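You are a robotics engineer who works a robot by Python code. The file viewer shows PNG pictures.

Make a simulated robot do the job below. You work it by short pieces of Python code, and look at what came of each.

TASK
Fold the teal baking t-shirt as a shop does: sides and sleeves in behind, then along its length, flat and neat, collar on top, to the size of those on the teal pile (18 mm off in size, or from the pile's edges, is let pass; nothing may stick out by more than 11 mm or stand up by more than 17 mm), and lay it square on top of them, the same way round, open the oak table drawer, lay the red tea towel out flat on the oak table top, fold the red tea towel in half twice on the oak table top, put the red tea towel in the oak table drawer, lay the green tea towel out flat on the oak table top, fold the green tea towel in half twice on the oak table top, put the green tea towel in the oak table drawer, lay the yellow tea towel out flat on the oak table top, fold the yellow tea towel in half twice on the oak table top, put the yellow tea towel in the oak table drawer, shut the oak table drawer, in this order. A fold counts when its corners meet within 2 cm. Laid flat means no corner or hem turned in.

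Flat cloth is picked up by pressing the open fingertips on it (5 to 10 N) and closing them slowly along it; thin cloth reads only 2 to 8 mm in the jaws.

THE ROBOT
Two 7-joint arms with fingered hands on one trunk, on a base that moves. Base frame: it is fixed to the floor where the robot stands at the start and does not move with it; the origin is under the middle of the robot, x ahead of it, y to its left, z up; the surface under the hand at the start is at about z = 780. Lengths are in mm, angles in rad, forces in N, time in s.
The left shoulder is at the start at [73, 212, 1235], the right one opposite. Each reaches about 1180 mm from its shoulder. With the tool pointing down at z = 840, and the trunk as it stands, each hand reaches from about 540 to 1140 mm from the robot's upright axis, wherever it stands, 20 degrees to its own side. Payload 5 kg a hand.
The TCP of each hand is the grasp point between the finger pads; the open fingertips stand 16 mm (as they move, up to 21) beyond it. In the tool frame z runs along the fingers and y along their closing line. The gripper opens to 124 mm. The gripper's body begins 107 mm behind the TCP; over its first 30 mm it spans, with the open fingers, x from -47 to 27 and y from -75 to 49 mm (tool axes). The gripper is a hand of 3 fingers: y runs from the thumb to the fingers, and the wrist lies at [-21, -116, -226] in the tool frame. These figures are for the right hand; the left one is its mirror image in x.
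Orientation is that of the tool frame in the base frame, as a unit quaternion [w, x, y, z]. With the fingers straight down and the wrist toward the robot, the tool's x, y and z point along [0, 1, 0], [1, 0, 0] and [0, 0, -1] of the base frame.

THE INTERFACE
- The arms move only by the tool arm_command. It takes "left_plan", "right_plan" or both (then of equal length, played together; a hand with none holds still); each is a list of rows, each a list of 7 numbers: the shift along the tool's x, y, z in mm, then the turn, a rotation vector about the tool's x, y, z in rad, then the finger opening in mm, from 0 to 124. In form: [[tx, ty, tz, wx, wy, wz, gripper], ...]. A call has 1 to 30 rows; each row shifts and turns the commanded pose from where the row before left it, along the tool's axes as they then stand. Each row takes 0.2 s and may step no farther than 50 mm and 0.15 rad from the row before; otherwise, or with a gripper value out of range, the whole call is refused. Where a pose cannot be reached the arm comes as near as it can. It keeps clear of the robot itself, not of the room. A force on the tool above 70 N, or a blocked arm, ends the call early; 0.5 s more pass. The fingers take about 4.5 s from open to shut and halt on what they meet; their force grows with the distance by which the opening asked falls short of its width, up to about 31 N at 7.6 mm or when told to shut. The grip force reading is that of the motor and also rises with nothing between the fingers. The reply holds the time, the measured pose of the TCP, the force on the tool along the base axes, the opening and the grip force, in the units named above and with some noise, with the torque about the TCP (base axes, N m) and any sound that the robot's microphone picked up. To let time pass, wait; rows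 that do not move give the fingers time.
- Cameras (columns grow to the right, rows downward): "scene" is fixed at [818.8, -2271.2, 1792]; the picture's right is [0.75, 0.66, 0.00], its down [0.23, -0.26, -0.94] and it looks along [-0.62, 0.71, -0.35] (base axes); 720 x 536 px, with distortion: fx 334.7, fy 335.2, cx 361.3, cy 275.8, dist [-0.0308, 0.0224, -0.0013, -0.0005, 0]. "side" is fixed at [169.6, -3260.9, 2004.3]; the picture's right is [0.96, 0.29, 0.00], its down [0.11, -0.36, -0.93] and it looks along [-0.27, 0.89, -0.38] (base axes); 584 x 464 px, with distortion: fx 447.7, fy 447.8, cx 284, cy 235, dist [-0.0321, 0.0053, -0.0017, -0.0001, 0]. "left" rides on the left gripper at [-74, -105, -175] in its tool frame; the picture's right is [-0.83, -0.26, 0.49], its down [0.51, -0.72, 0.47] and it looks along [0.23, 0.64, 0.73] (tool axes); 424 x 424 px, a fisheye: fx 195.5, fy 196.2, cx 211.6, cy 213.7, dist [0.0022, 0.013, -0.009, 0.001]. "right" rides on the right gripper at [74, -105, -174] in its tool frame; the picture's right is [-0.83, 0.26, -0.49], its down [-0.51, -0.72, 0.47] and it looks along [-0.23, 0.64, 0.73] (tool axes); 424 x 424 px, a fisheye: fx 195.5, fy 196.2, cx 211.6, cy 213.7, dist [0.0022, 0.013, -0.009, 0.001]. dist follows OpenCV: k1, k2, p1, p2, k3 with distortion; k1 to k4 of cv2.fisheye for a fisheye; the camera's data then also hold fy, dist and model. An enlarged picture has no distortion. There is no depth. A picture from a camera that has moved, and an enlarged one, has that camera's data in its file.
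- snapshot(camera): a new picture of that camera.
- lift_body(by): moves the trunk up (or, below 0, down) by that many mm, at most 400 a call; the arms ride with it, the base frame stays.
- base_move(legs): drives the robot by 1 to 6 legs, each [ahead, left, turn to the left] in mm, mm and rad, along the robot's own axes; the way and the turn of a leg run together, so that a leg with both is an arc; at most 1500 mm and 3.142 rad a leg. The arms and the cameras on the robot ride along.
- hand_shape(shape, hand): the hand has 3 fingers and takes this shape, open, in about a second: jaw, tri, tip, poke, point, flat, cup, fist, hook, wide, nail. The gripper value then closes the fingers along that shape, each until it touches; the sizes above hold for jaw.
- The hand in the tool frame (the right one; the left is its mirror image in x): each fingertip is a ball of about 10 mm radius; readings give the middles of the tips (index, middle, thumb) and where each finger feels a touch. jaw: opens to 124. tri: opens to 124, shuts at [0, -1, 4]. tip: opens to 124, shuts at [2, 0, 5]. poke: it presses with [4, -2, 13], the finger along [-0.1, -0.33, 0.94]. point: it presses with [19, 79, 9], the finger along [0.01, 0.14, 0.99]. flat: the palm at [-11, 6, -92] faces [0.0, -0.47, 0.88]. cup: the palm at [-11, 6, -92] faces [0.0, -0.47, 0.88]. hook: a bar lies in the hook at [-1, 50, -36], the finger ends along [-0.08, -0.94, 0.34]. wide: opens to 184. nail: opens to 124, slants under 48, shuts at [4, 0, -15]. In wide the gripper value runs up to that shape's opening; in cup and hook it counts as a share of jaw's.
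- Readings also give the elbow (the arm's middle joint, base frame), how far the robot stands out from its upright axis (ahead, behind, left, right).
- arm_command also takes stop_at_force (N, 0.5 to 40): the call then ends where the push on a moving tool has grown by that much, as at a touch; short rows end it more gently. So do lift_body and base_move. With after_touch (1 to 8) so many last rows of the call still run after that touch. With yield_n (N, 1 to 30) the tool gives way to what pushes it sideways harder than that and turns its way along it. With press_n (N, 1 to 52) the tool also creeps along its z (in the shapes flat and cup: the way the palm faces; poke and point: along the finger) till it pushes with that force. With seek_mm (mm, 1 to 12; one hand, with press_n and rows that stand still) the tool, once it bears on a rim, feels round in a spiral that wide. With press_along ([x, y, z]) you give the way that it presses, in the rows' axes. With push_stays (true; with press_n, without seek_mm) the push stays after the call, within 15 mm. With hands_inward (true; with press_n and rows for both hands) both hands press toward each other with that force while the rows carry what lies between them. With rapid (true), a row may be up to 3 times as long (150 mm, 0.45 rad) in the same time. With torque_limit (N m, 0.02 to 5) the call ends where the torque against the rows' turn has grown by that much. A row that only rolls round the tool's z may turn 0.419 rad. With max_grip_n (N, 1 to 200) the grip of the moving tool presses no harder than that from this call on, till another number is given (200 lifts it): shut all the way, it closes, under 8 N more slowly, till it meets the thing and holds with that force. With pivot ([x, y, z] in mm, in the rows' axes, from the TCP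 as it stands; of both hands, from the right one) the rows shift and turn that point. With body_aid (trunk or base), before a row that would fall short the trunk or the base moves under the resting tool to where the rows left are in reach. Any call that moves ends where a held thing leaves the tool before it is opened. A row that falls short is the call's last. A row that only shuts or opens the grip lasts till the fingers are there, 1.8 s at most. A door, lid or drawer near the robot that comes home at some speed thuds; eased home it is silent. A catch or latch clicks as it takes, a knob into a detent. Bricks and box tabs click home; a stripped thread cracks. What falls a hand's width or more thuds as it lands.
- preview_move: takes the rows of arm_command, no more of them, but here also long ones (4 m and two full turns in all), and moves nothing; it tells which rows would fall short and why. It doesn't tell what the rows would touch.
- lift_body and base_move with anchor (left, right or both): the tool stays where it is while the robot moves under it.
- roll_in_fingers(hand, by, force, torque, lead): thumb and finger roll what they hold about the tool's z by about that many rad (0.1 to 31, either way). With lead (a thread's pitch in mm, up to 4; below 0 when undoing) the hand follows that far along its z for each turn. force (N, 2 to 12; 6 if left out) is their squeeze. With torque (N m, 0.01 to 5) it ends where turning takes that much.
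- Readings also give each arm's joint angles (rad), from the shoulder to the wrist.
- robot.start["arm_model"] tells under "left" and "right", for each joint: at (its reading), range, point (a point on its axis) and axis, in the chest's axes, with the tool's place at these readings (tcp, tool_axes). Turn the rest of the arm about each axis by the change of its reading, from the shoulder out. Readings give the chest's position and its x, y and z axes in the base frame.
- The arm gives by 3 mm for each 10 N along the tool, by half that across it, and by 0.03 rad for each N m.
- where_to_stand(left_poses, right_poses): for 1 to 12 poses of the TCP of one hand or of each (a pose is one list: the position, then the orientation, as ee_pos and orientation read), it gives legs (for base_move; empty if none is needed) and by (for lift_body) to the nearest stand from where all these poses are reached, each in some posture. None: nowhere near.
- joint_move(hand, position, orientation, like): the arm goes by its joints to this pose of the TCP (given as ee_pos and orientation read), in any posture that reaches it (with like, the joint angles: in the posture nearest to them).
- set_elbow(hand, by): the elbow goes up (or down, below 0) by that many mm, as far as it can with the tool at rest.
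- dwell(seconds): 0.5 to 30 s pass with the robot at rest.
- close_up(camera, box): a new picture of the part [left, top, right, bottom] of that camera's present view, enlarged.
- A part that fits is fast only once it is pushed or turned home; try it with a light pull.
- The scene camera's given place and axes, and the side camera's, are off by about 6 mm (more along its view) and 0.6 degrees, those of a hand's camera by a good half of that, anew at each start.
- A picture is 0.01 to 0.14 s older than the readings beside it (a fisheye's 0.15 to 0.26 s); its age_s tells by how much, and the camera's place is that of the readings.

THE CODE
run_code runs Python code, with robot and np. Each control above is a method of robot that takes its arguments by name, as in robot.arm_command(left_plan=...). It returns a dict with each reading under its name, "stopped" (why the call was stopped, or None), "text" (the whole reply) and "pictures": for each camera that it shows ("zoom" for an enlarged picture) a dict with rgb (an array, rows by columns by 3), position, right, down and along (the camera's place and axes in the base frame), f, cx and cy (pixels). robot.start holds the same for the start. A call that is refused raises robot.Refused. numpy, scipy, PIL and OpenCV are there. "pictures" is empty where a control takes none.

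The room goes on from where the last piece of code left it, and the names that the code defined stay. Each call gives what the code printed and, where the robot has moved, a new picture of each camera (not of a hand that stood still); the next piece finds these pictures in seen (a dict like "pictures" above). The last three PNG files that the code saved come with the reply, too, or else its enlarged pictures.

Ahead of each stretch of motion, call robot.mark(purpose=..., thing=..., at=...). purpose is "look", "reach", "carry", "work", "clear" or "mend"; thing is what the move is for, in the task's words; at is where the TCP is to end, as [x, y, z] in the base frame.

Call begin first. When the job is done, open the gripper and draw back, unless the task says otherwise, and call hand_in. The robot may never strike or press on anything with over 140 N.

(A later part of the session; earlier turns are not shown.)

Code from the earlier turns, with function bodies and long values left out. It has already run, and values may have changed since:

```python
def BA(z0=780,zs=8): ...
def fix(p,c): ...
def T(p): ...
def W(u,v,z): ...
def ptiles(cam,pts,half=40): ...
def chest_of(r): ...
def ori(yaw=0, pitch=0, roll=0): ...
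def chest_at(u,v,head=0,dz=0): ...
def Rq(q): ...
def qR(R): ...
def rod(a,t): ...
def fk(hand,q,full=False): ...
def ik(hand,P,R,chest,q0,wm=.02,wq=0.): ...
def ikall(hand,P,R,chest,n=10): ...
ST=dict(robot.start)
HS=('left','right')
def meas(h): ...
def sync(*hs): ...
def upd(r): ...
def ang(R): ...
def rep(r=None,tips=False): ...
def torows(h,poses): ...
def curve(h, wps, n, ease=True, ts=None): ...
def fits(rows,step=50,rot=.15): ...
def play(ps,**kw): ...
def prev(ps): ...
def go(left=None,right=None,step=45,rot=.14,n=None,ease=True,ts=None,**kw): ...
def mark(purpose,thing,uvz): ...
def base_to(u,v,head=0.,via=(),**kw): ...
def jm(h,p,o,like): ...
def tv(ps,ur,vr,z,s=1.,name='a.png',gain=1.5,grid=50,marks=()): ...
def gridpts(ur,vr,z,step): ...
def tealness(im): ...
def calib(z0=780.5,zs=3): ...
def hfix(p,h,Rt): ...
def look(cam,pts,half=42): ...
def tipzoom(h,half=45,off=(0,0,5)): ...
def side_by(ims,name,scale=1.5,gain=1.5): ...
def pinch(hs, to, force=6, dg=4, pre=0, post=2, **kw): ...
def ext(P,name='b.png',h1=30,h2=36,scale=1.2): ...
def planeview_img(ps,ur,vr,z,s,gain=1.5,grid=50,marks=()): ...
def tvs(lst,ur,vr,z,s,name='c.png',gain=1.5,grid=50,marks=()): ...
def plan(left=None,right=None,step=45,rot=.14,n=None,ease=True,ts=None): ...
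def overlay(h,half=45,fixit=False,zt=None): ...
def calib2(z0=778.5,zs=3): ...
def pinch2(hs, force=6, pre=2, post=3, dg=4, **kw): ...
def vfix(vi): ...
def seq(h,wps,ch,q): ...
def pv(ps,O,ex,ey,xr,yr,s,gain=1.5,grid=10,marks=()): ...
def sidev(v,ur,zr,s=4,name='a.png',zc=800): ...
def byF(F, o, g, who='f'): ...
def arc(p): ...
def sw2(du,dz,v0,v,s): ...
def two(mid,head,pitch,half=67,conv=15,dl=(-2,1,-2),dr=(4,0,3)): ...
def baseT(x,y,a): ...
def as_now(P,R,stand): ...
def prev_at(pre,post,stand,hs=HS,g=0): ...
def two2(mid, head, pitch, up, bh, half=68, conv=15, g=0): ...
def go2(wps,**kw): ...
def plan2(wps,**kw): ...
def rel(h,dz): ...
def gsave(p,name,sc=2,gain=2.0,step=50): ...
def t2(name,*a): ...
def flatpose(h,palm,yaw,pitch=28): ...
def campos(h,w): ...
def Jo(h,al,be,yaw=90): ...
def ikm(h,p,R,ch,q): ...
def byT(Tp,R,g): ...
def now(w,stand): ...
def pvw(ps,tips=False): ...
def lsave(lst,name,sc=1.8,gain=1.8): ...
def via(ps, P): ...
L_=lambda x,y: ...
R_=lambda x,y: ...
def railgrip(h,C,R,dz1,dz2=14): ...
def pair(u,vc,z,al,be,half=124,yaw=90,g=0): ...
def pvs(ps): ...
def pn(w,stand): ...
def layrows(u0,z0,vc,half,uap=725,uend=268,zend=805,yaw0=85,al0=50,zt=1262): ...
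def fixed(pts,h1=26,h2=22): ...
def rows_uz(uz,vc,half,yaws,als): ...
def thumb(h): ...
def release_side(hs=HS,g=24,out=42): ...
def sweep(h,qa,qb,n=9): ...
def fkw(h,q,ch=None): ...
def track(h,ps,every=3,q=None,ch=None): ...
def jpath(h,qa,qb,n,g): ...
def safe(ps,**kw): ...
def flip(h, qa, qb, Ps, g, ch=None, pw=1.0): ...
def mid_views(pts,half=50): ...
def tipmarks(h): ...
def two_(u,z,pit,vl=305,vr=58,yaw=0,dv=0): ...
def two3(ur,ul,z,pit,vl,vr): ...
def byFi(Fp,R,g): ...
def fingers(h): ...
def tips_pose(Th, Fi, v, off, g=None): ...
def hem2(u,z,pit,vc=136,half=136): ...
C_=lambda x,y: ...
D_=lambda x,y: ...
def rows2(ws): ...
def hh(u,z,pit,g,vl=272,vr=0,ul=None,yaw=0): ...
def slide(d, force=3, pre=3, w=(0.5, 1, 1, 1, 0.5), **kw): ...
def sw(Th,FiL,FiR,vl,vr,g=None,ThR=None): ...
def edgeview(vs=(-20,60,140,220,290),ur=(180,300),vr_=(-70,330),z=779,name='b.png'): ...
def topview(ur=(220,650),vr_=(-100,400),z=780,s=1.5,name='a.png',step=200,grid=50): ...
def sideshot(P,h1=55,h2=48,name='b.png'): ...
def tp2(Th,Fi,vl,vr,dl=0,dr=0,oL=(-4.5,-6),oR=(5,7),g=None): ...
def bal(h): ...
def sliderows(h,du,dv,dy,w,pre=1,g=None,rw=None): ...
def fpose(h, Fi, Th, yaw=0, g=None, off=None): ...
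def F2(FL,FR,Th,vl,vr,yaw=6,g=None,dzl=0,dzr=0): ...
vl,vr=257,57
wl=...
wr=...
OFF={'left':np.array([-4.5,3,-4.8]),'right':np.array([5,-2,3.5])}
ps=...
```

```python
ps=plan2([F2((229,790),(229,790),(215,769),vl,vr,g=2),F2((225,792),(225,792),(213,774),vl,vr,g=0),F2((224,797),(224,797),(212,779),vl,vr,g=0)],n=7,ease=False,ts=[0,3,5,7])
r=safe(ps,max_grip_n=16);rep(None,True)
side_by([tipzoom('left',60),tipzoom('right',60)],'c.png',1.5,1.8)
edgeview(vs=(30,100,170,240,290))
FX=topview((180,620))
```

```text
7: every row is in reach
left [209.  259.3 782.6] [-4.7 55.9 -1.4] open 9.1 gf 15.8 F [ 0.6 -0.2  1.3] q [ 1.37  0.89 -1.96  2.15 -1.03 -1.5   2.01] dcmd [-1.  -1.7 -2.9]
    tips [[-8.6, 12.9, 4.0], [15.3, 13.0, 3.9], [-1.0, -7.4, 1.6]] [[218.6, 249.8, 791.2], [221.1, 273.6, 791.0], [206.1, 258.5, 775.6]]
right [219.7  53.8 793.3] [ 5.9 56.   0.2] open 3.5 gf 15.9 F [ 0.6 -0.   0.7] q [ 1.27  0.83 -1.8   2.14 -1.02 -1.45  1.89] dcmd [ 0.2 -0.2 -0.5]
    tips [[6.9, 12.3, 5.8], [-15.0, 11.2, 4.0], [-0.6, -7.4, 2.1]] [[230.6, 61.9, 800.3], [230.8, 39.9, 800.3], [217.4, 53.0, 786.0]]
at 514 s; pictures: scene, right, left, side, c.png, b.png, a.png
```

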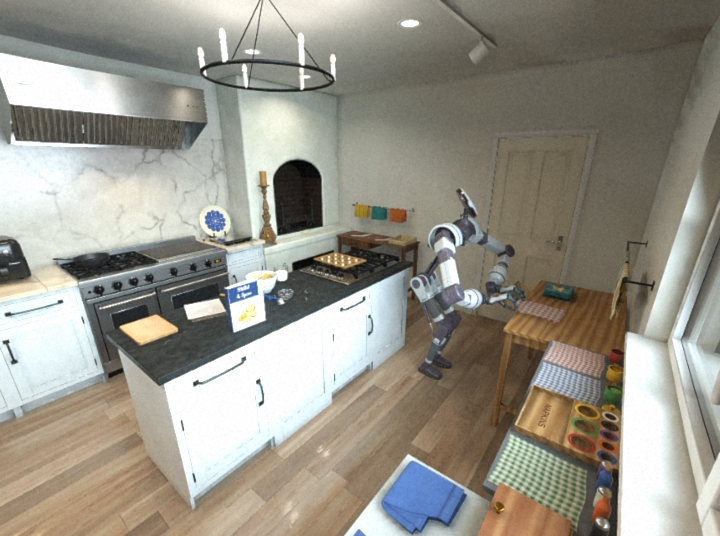

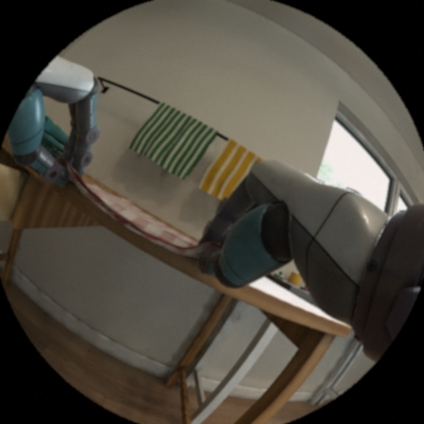

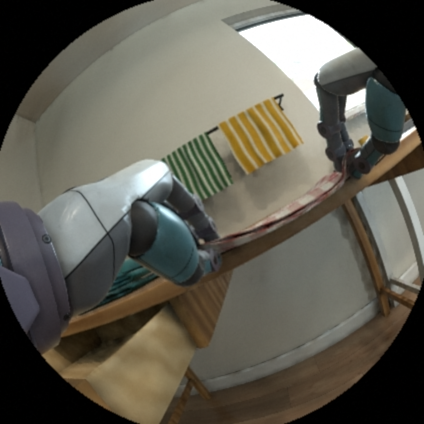

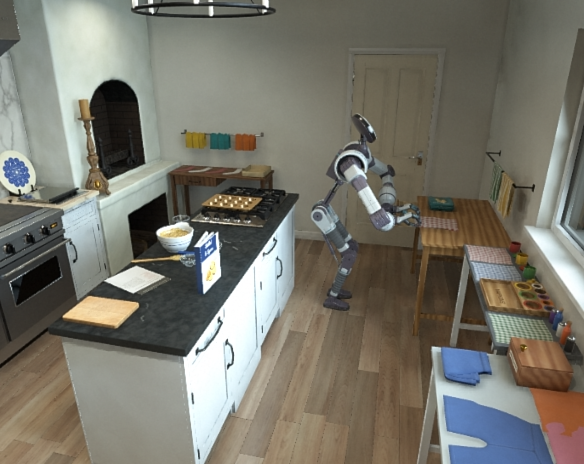

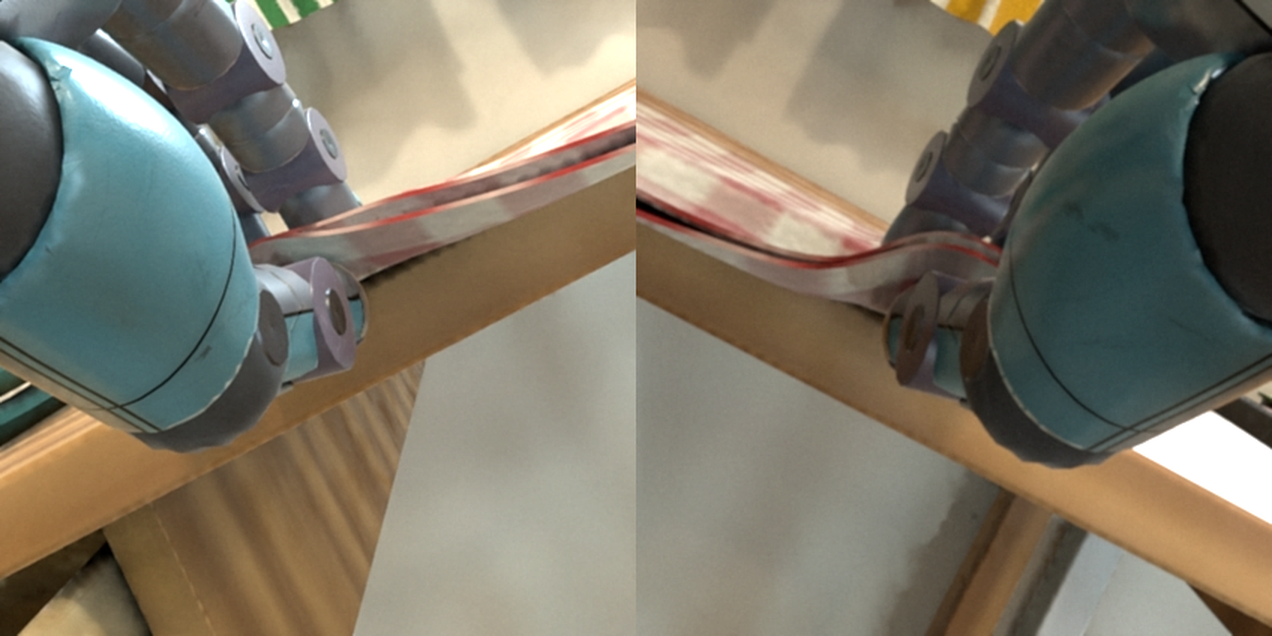

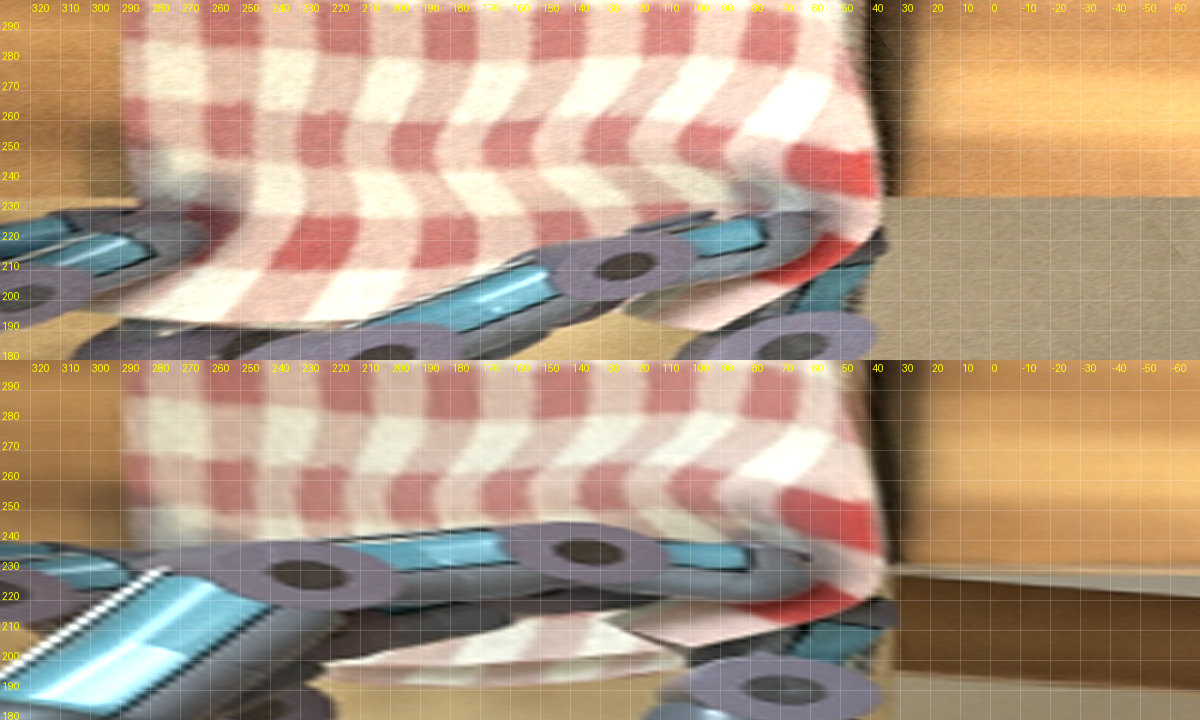

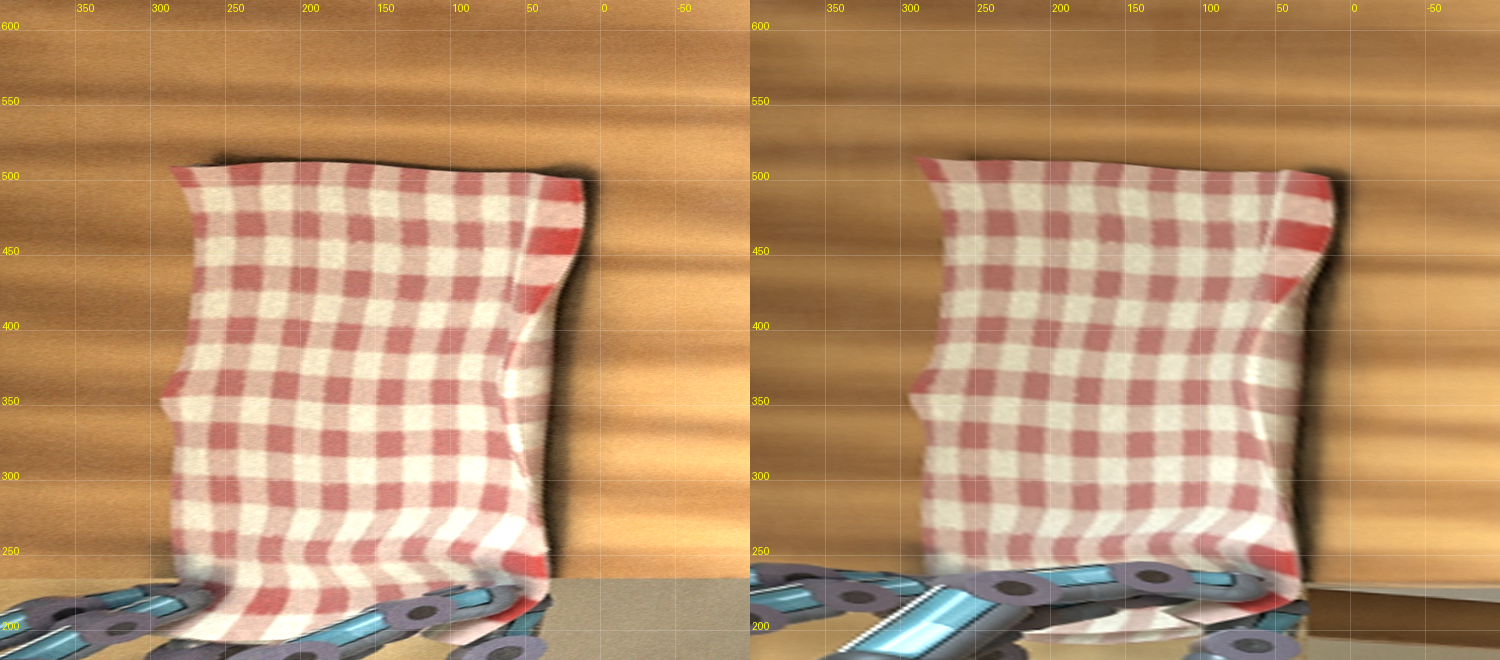

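```python
def h3(u,z,pit,vl,vr,ul=None,g=0,yaw=6): return dict(left=(((u if ul is None else ul)-4.5,vl+3,z-4),(-yaw,pit,0),g),right=((u+5,vr-2,z+5),(yaw,pit,0),g))
mark('work','red tea towel',(320,150,925))
ps=plan2([h3(222,835,34,256,54),h3(255,895,12,252,48),h3(322,925,-5,246,40)],n=11)
r=safe(ps);rep(r,True)
FX=topview((180,620));A,B=sideshot((380,130,830),36,30)
```

```text
11: every row is in reach
left [317.6 248.5 917.3] [-5.8 -5.4 -0.5] open 7.8 gf 16.4 F [-0.4 -2.6 -0.3] q [ 2.    0.84 -1.7   2.04  0.94 -1.22  1.24] dcmd [ 0.1 -0.5 -3.7]
    tips [[-8.6, 11.8, 3.9], [14.7, 10.4, 2.3], [-1.0, -7.4, 1.6]] [[328.0, 238.7, 912.4], [329.1, 262.0, 913.9], [310.0, 248.2, 916.4]]
right [327.8  37.7 929.1] [ 6.1 -5.2  0.4] open 2.9 gf 16.0 F [-0.1  1.7 -0.1] q [ 1.83  0.8  -1.46  2.02  0.91 -1.35  1.16] dcmd [ 0.8 -0.3 -0.9]
    tips [[6.9, 12.3, 5.8], [-14.9, 10.2, 2.9], [0.2, -6.1, 2.1]] [[338.7, 45.8, 922.3], [339.2, 24.0, 925.2], [321.5, 37.3, 927.6]]
t: 517.1 | left joints allow a turn about the tool's z of: [3.84, -1.92] | right joints allow a turn about the tool's z of: [1.92, -3.84] | trunk travel left (down, up): [-430.0, 133.0] | robot x, y, heading: [-388.0, 111.1, 0.055] | stands out: [770.0, 260.0, 620.0, 610.0] | chest position: [-331.0, 115.5, 1244.8] | stops so far: 1
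at 517 s; pictures: scene, right, left, side, a.png, b.png
```

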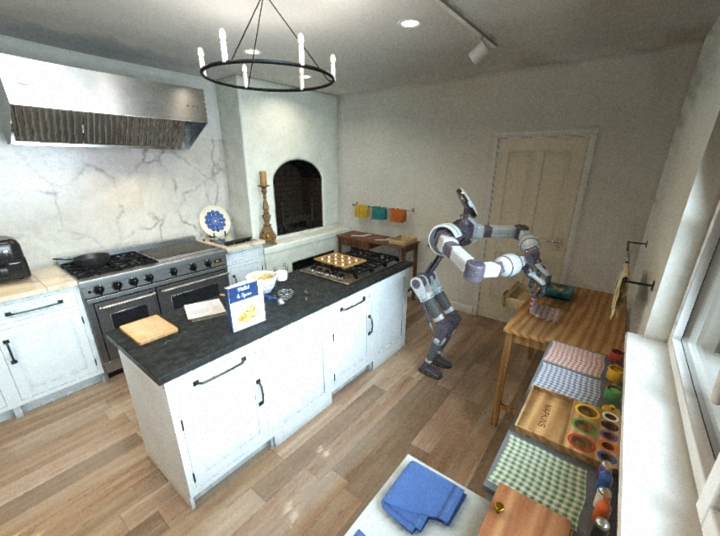

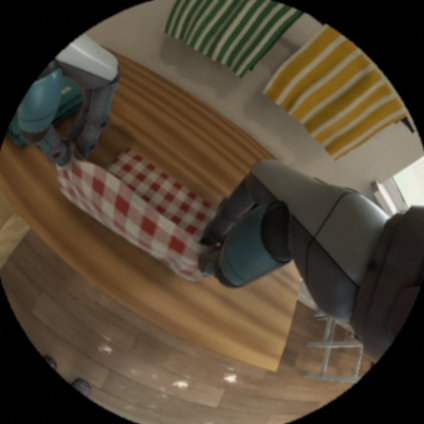

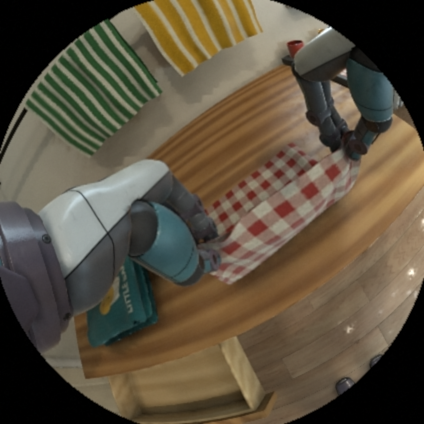

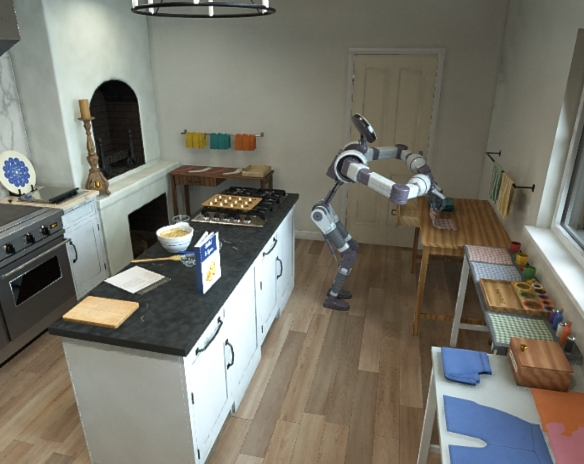

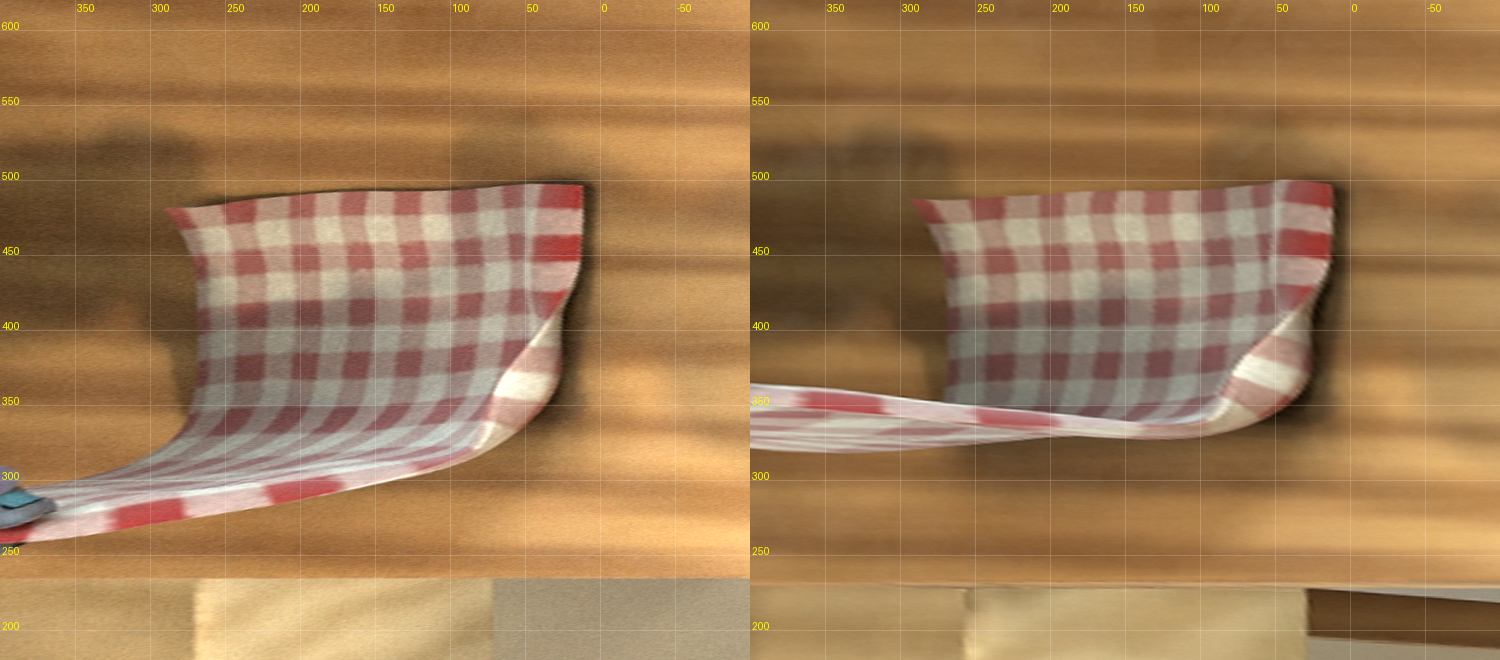

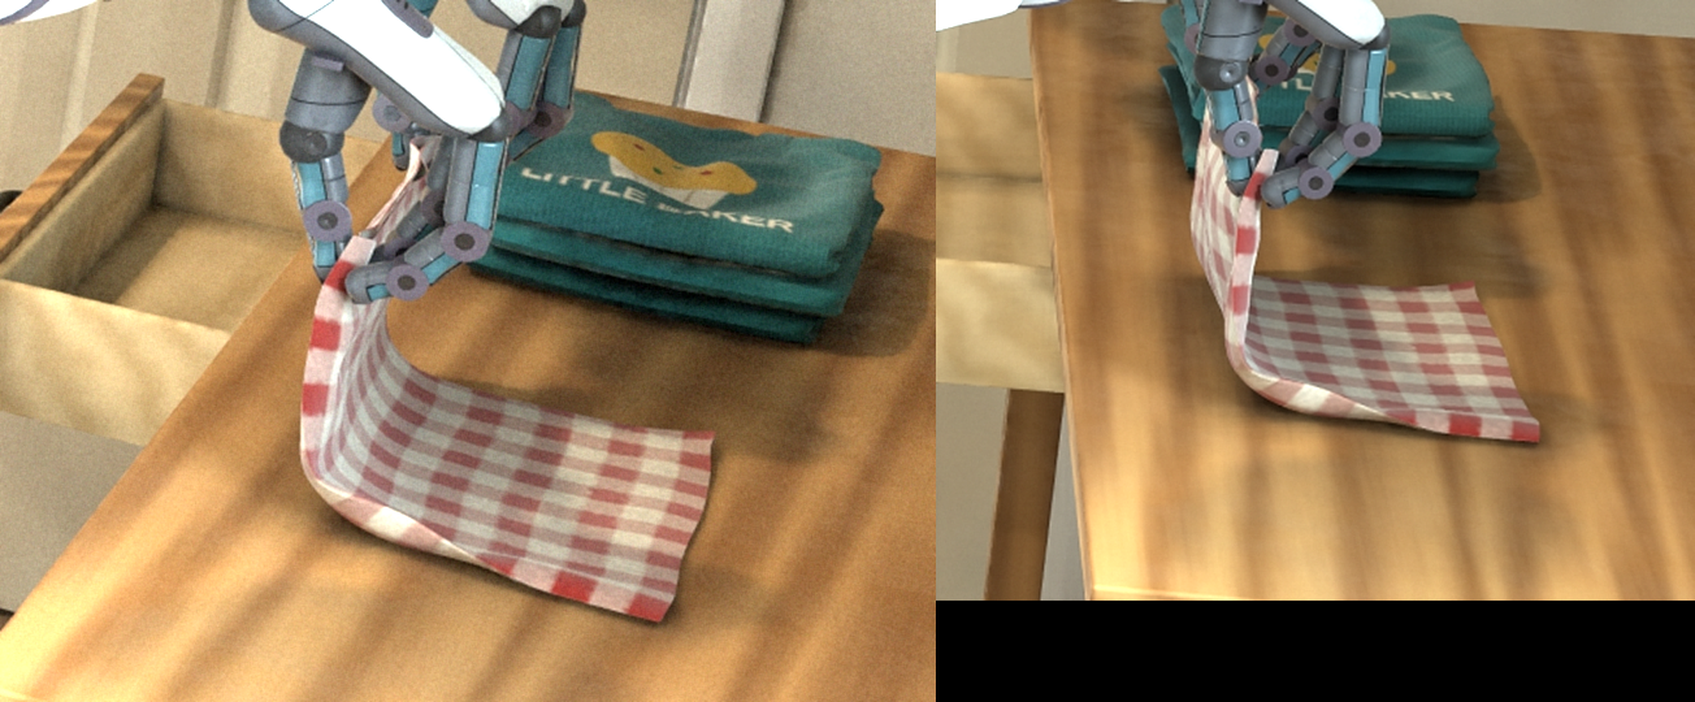

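```python
mark('work','red tea towel',(450,130,815))
ps=plan2([h3(375,892,-12,236,35,ul=370),h3(450,817,-20,231,30,ul=442)],n=8)
r=safe(ps);rep(r,True)
FX=topview((260,560),(-60,340),s=1.9,step=150,grid=20);A,B=sideshot((420,130,800),30,24)
side_by([tipzoom('left',70),tipzoom('right',70)],'c.png',1.5,1.8)
```

```text
8: every row is in reach
left [435.7 234.2 808.2] [ -5.9 -20.4  -0.6] open 7.8 gf 16.2 F [ 0.1 -0.4 -0.7] q [ 1.9   0.57 -1.71  1.44  1.25 -1.13  0.87] dcmd [-1.8  0.2 -4.8]
    tips [[-8.6, 11.8, 3.9], [14.7, 10.4, 2.3], [-1.0, -7.4, 1.6]] [[444.5, 224.6, 800.5], [446.1, 247.9, 802.3], [428.2, 234.0, 809.3]]
right [455.   27.7 820.4] [  5.7 -20.2   0.2] open 2.9 gf 16.0 F [ 0.4 -0.4  0.2] q [ 1.78  0.55 -1.49  1.38  1.16 -1.25  0.78] dcmd [ 0.  -0.3 -1.6]
    tips [[6.9, 12.3, 5.8], [-14.9, 10.2, 2.9], [0.2, -6.1, 2.1]] [[463.8, 35.6, 810.7], [465.0, 13.8, 814.1], [448.6, 27.3, 820.5]]
t: 519.3 | left joints allow a turn about the tool's z of: [1.92, -1.92] | right joints allow a turn about the tool's z of: [1.92, -1.745] | trunk travel left (down, up): [-430.0, 133.0] | robot x, y, heading: [-388.0, 111.1, 0.055] | stands out: [920.0, 260.0, 520.0, 520.0] | chest position: [-331.3, 115.9, 1245.1] | stops so far: 1
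at 519 s; pictures: scene, right, left, side, a.png, b.png, c.png
```

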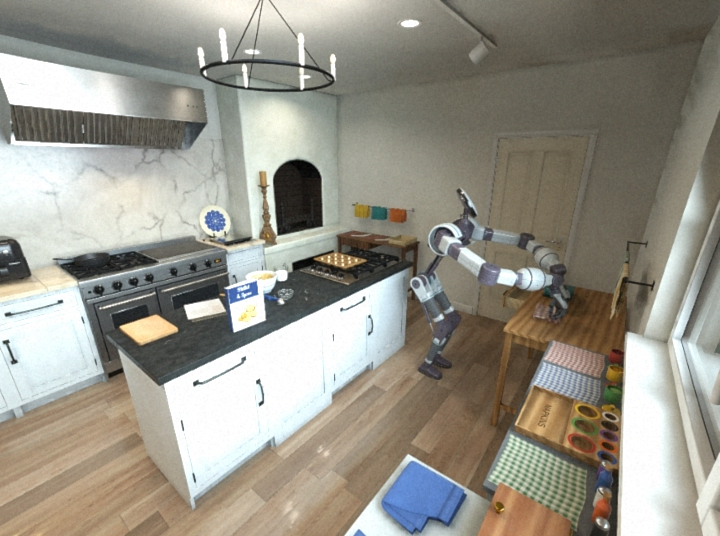

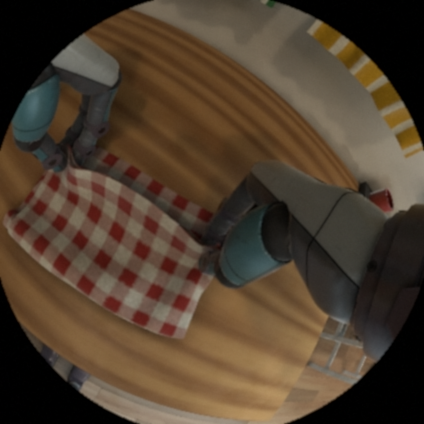

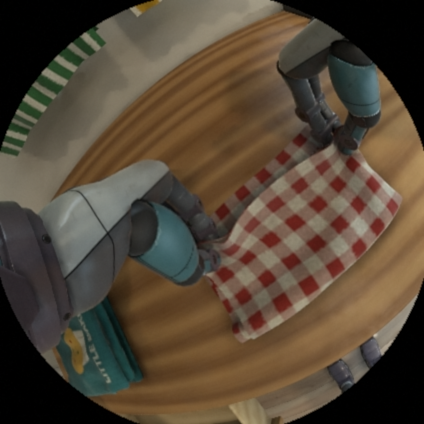

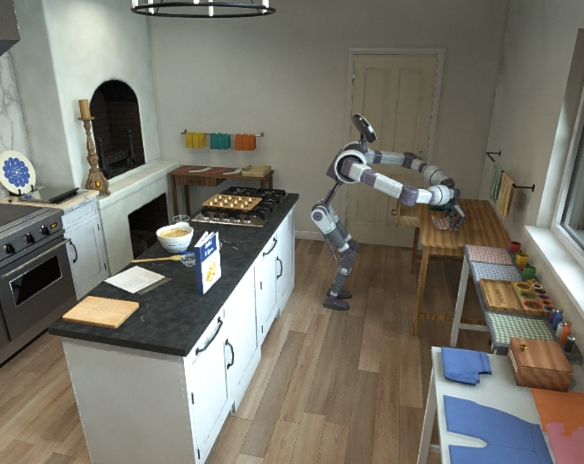

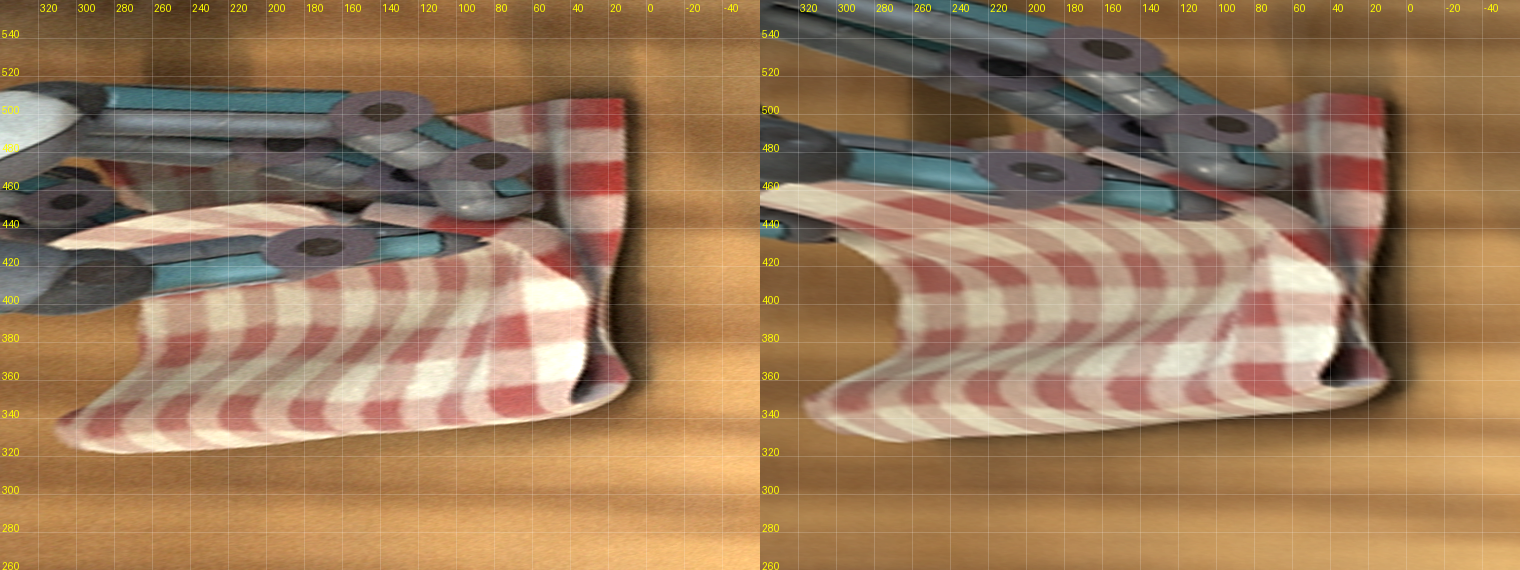

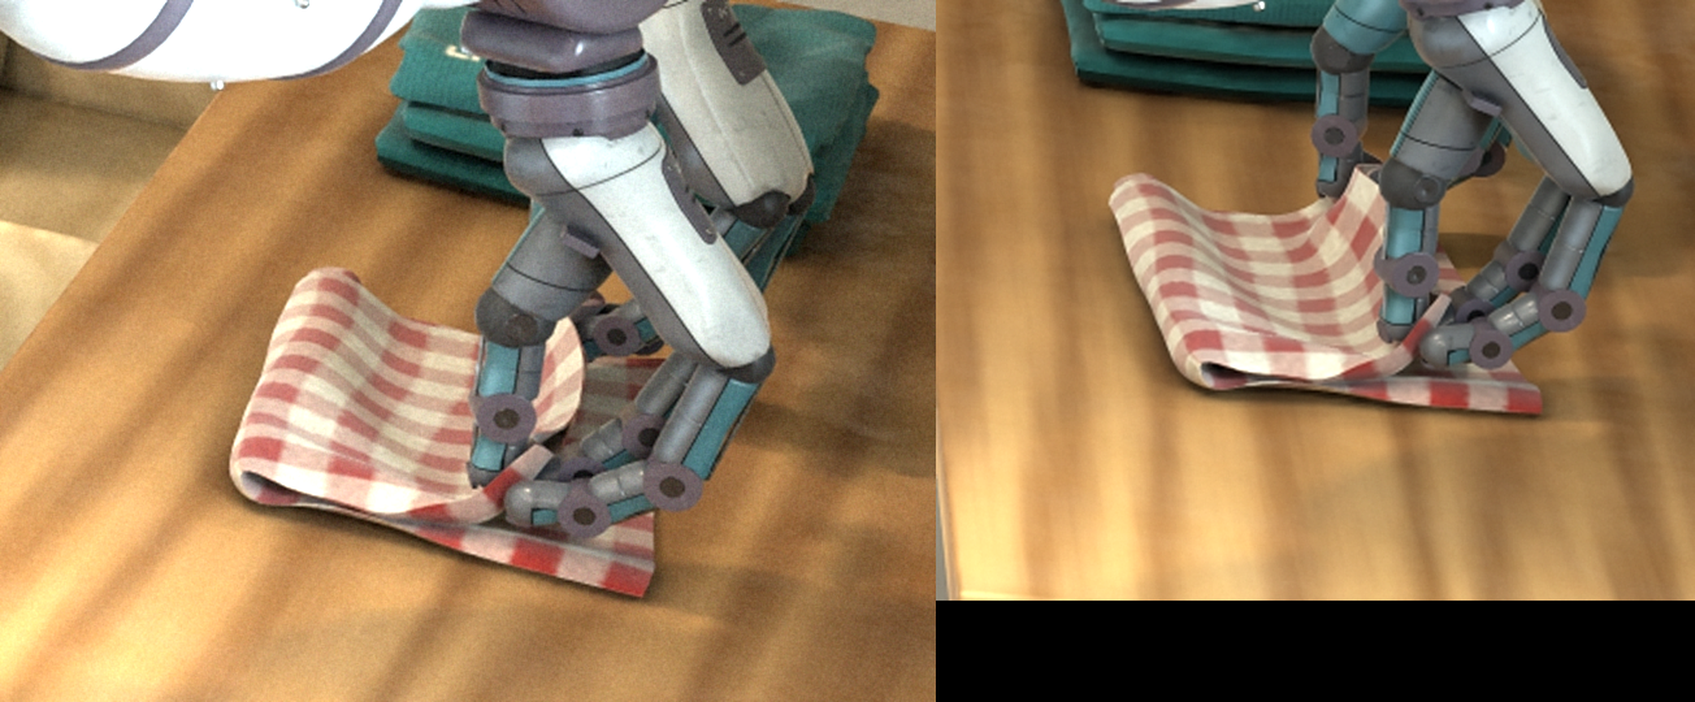

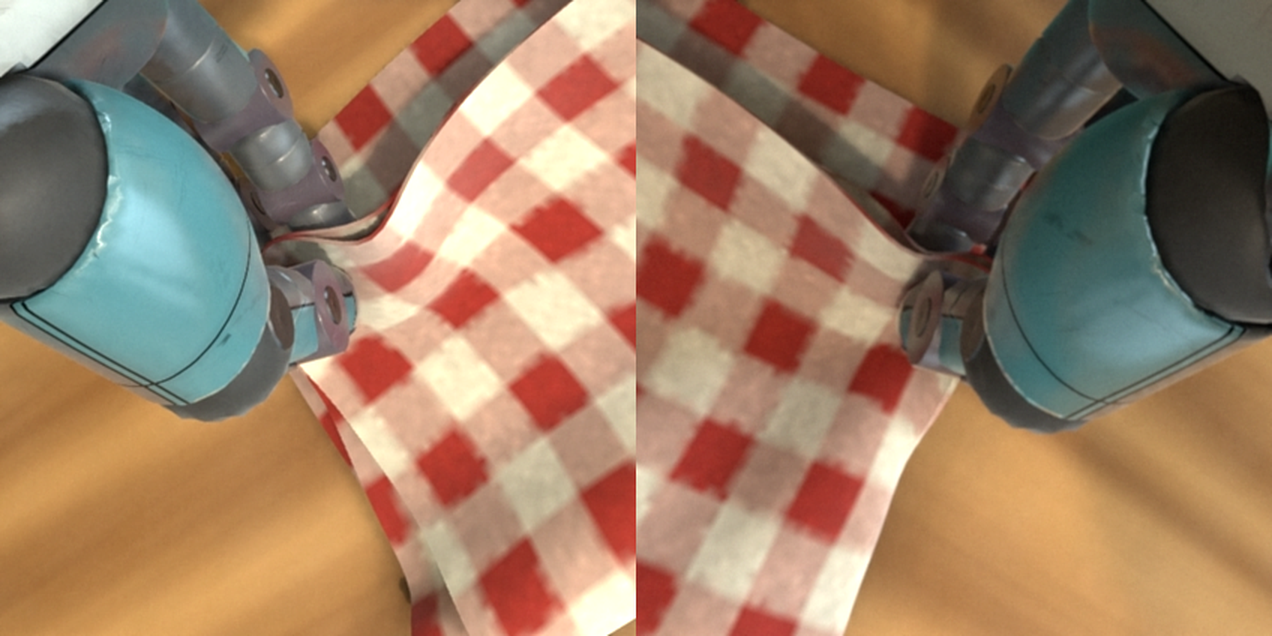

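```python
mark('work','red tea towel',(465,130,808))
ps=plan2([h3(468,815,-19,231,29,ul=448),h3(478,810,-18,232,28,ul=452)],n=5,ease=False)
r=safe(ps);rep(r,True)
FX=topview((260,560),(-60,340),s=1.9,step=150,grid=20);A,B=sideshot((420,130,800),30,24)
side_by([tipzoom('left',70),tipzoom('right',70)],'c.png',1.5,1.8)
```

```text
5: every row is in reach
left [446.1 235.2 801.1] [ -5.9 -18.2  -0.6] open 7.8 gf 15.7 F [-0.5 -1.8 -0.5] q [ 1.88  0.56 -1.71  1.43  1.21 -1.1   0.88] dcmd [-1.4  0.2 -4.9]
    tips [[-8.6, 11.8, 3.9], [14.7, 10.4, 2.3], [-1.0, -7.4, 1.6]] [[455.2, 225.6, 793.8], [456.7, 248.9, 795.5], [438.5, 235.0, 801.9]]
right [482.3  25.9 813.7] [  6.1 -18.3   0.2] open 2.9 gf 15.9 F [-0.2  1.1  0.3] q [ 1.77  0.52 -1.48  1.3   1.14 -1.21  0.73] dcmd [-0.7 -0.1 -1.3]
    tips [[6.9, 12.3, 5.8], [-14.9, 10.2, 2.9], [0.2, -6.1, 2.1]] [[491.4, 33.9, 804.4], [492.6, 12.1, 807.7], [475.9, 25.5, 813.6]]
t: 520.9 | left joints allow a turn about the tool's z of: [1.92, -1.047] | right joints allow a turn about the tool's z of: [1.745, -1.571] | trunk travel left (down, up): [-430.0, 133.0] | robot x, y, heading: [-388.0, 111.2, 0.055] | stands out: [940.0, 260.0, 520.0, 500.0] | chest position: [-331.2, 115.8, 1245.1] | stops so far: 1
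at 521 s; pictures: scene, right, left, side, a.png, b.png, c.png
```

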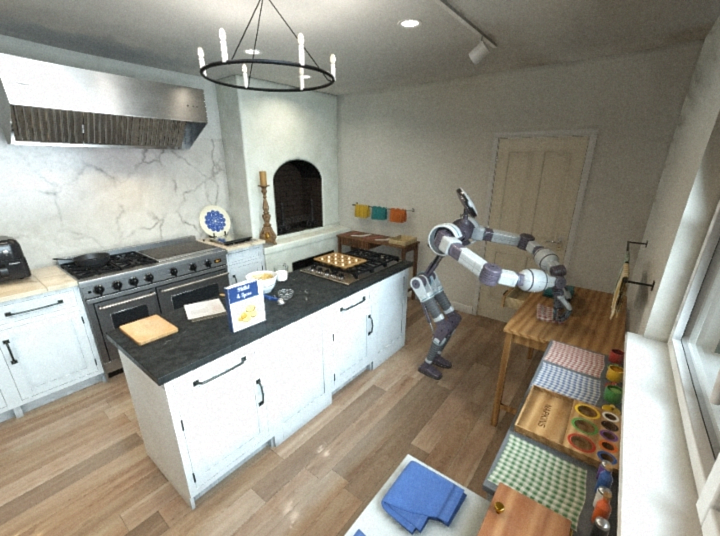

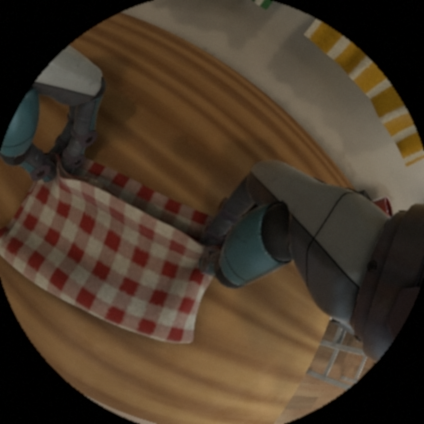

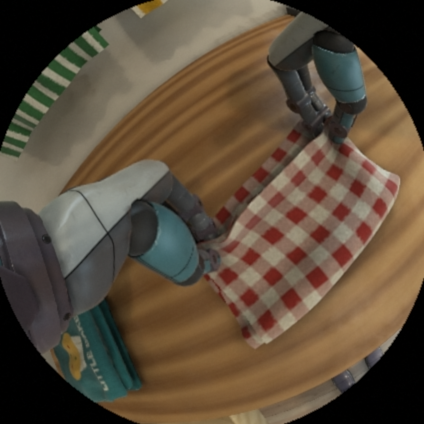

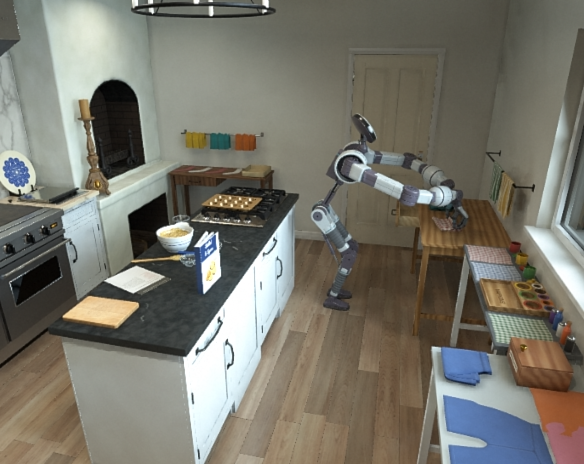

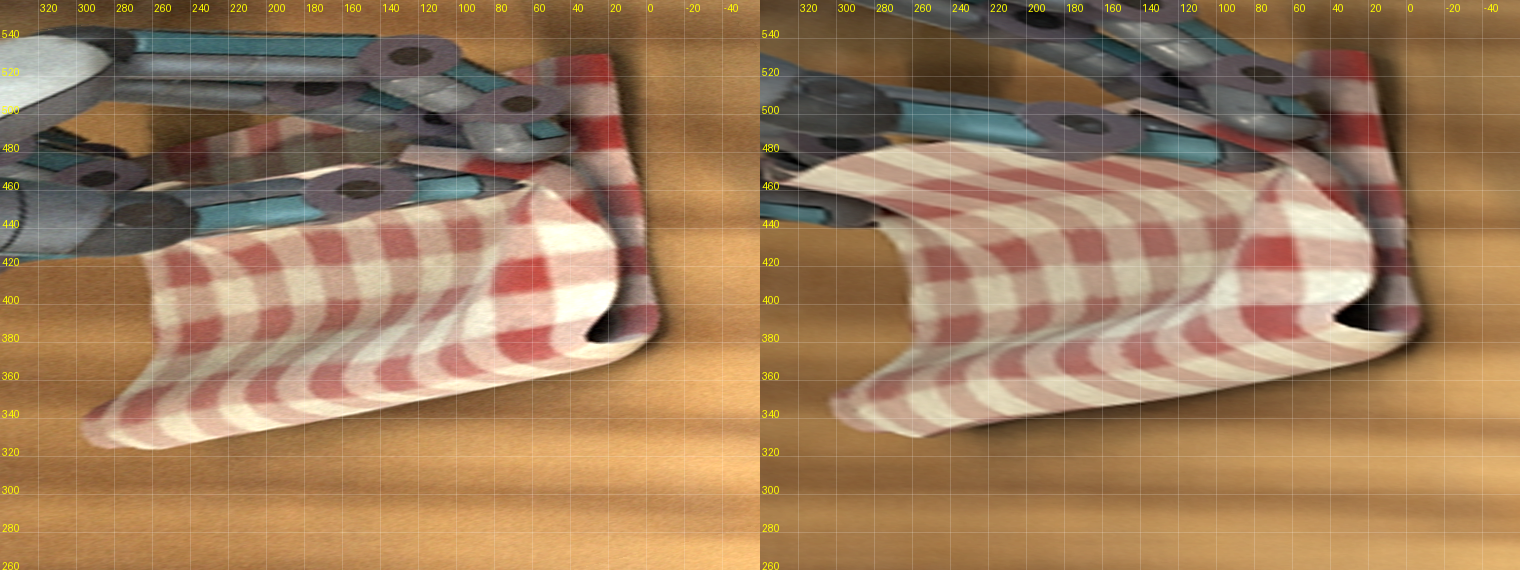

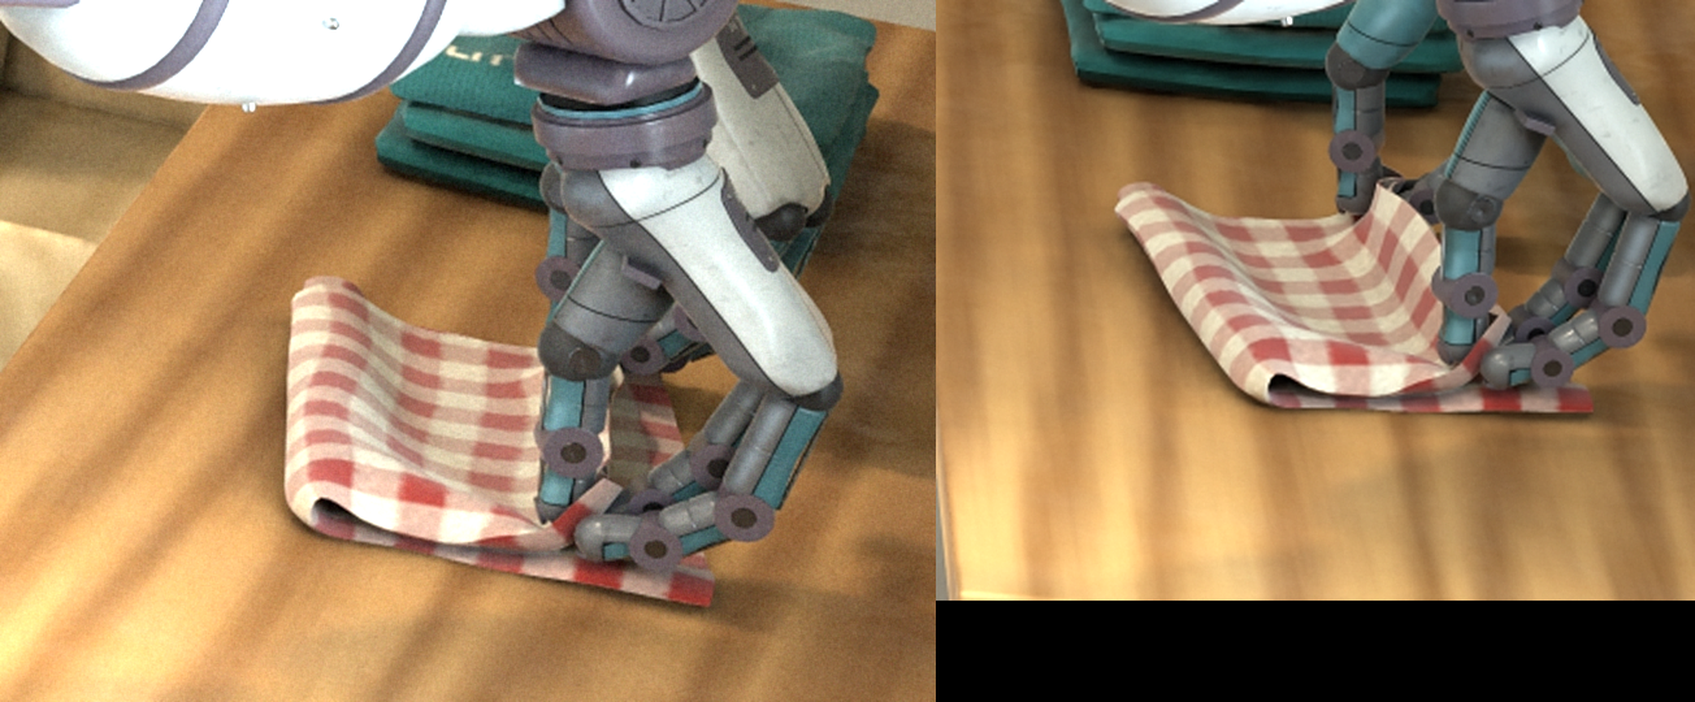

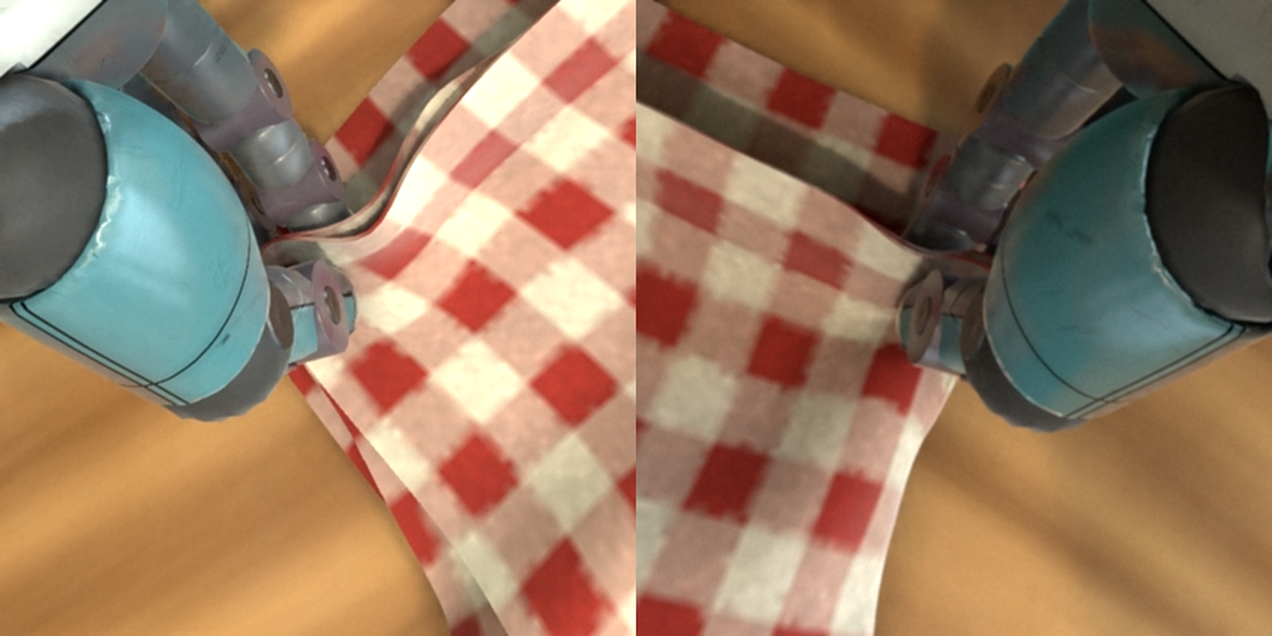

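```python
def tfpose(h,Th,Fi,yaw,off=None,g=None):
    # Th: true thumb centre (u,v,z); Fi: (distance ahead, true z) of the finger centres
    off=np.array(OFF[h] if off is None else off);d=np.array([Fi[0],Fi[1]-Th[2]]);L=np.linalg.norm(d);pit=np.degrees(np.arctan2(d[1],d[0]))
    R=ori(yaw,pit,0);y=T(R[:,1]);z=T(R[:,2]);m=np.array(Th,float)+off+y*L/2-4.2*z
    return (tuple(m),R,max(0,L-20.5) if g is None else g)
OF2={'left':np.array([-4.5,3,-2.]),'right':np.array([5,-2,7.])}   # left hand has been settling ~4 mm under its command
print(thumb('left'),thumb('right'))
mark('clear','red tea towel',(495,130,800))
wl=[tfpose('left',(442,232,803),(30,798),-6,OF2['left']),tfpose('left',(442,232,797),(48,798),-6,OF2['left']),tfpose('left',(442,232,795),(72,799),-6,OF2['left'])]
wr=[tfpose('right',(475,28,806),(28,802),6,OF2['right']),tfpose('right',(480,28,800),(46,803),6,OF2['right']),tfpose('right',(482,29,797),(72,804),6,OF2['right'])]
ps=plan(left=wl,right=wr,n=11,ease=False,ts=[0,3,6,11])
r=safe(ps);rep(r,True)
FX=topview((280,580),(-60,340),s=1.9,step=150,grid=20);A,B=sideshot((440,130,800),30,24)
side_by([tipzoom('left',80),tipzoom('right',80)],'c.png',1.5,1.8)
```

```text
[438.52494165 234.98332449 801.90349058] [475.90606108  25.46069879 813.619971  ]
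11: every row is in reach
left [472.4 231.2 794. ] [-5.9  2.7 -0.7] open 49.3 gf 0.1 F [-0.  -0.1  0.3] q [ 1.83  0.64 -1.73  1.59  0.72 -0.92  1.21] dcmd [-0.6 -0.1 -5.2]
    tips [[-9.2, 34.4, 5.2], [15.8, 34.7, 5.3], [0.1, -37.1, 2.8]] [[505.9, 218.4, 790.5], [508.8, 243.2, 790.1], [435.7, 235.1, 789.5]]
right [522.4  29.8 809.8] [5.9 5.1 0.2] open 47.7 gf 0.1 F [ 0.9 -0.7 -0.2] q [ 1.7   0.6  -1.49  1.47  0.69 -0.95  1.02] dcmd [ 0.  -0.9 -1.9]
    tips [[7.6, 34.9, 5.4], [-16.0, 35.4, 4.8], [-1.5, -34.6, 3.3]] [[556.7, 41.0, 807.6], [559.6, 17.6, 808.1], [488.6, 24.8, 803.4]]
t: 523.6 | left joints allow a turn about the tool's z of: [0.524, -2.443] | right joints allow a turn about the tool's z of: [2.443, -2.094] | trunk travel left (down, up): [-430.0, 133.0] | robot x, y, heading: [-388.0, 111.1, 0.055] | stands out: [980.0, 260.0, 550.0, 540.0] | chest position: [-331.1, 115.5, 1245.0] | stops so far: 1
at 524 s; pictures: scene, right, left, side, a.png, b.png, c.png
```

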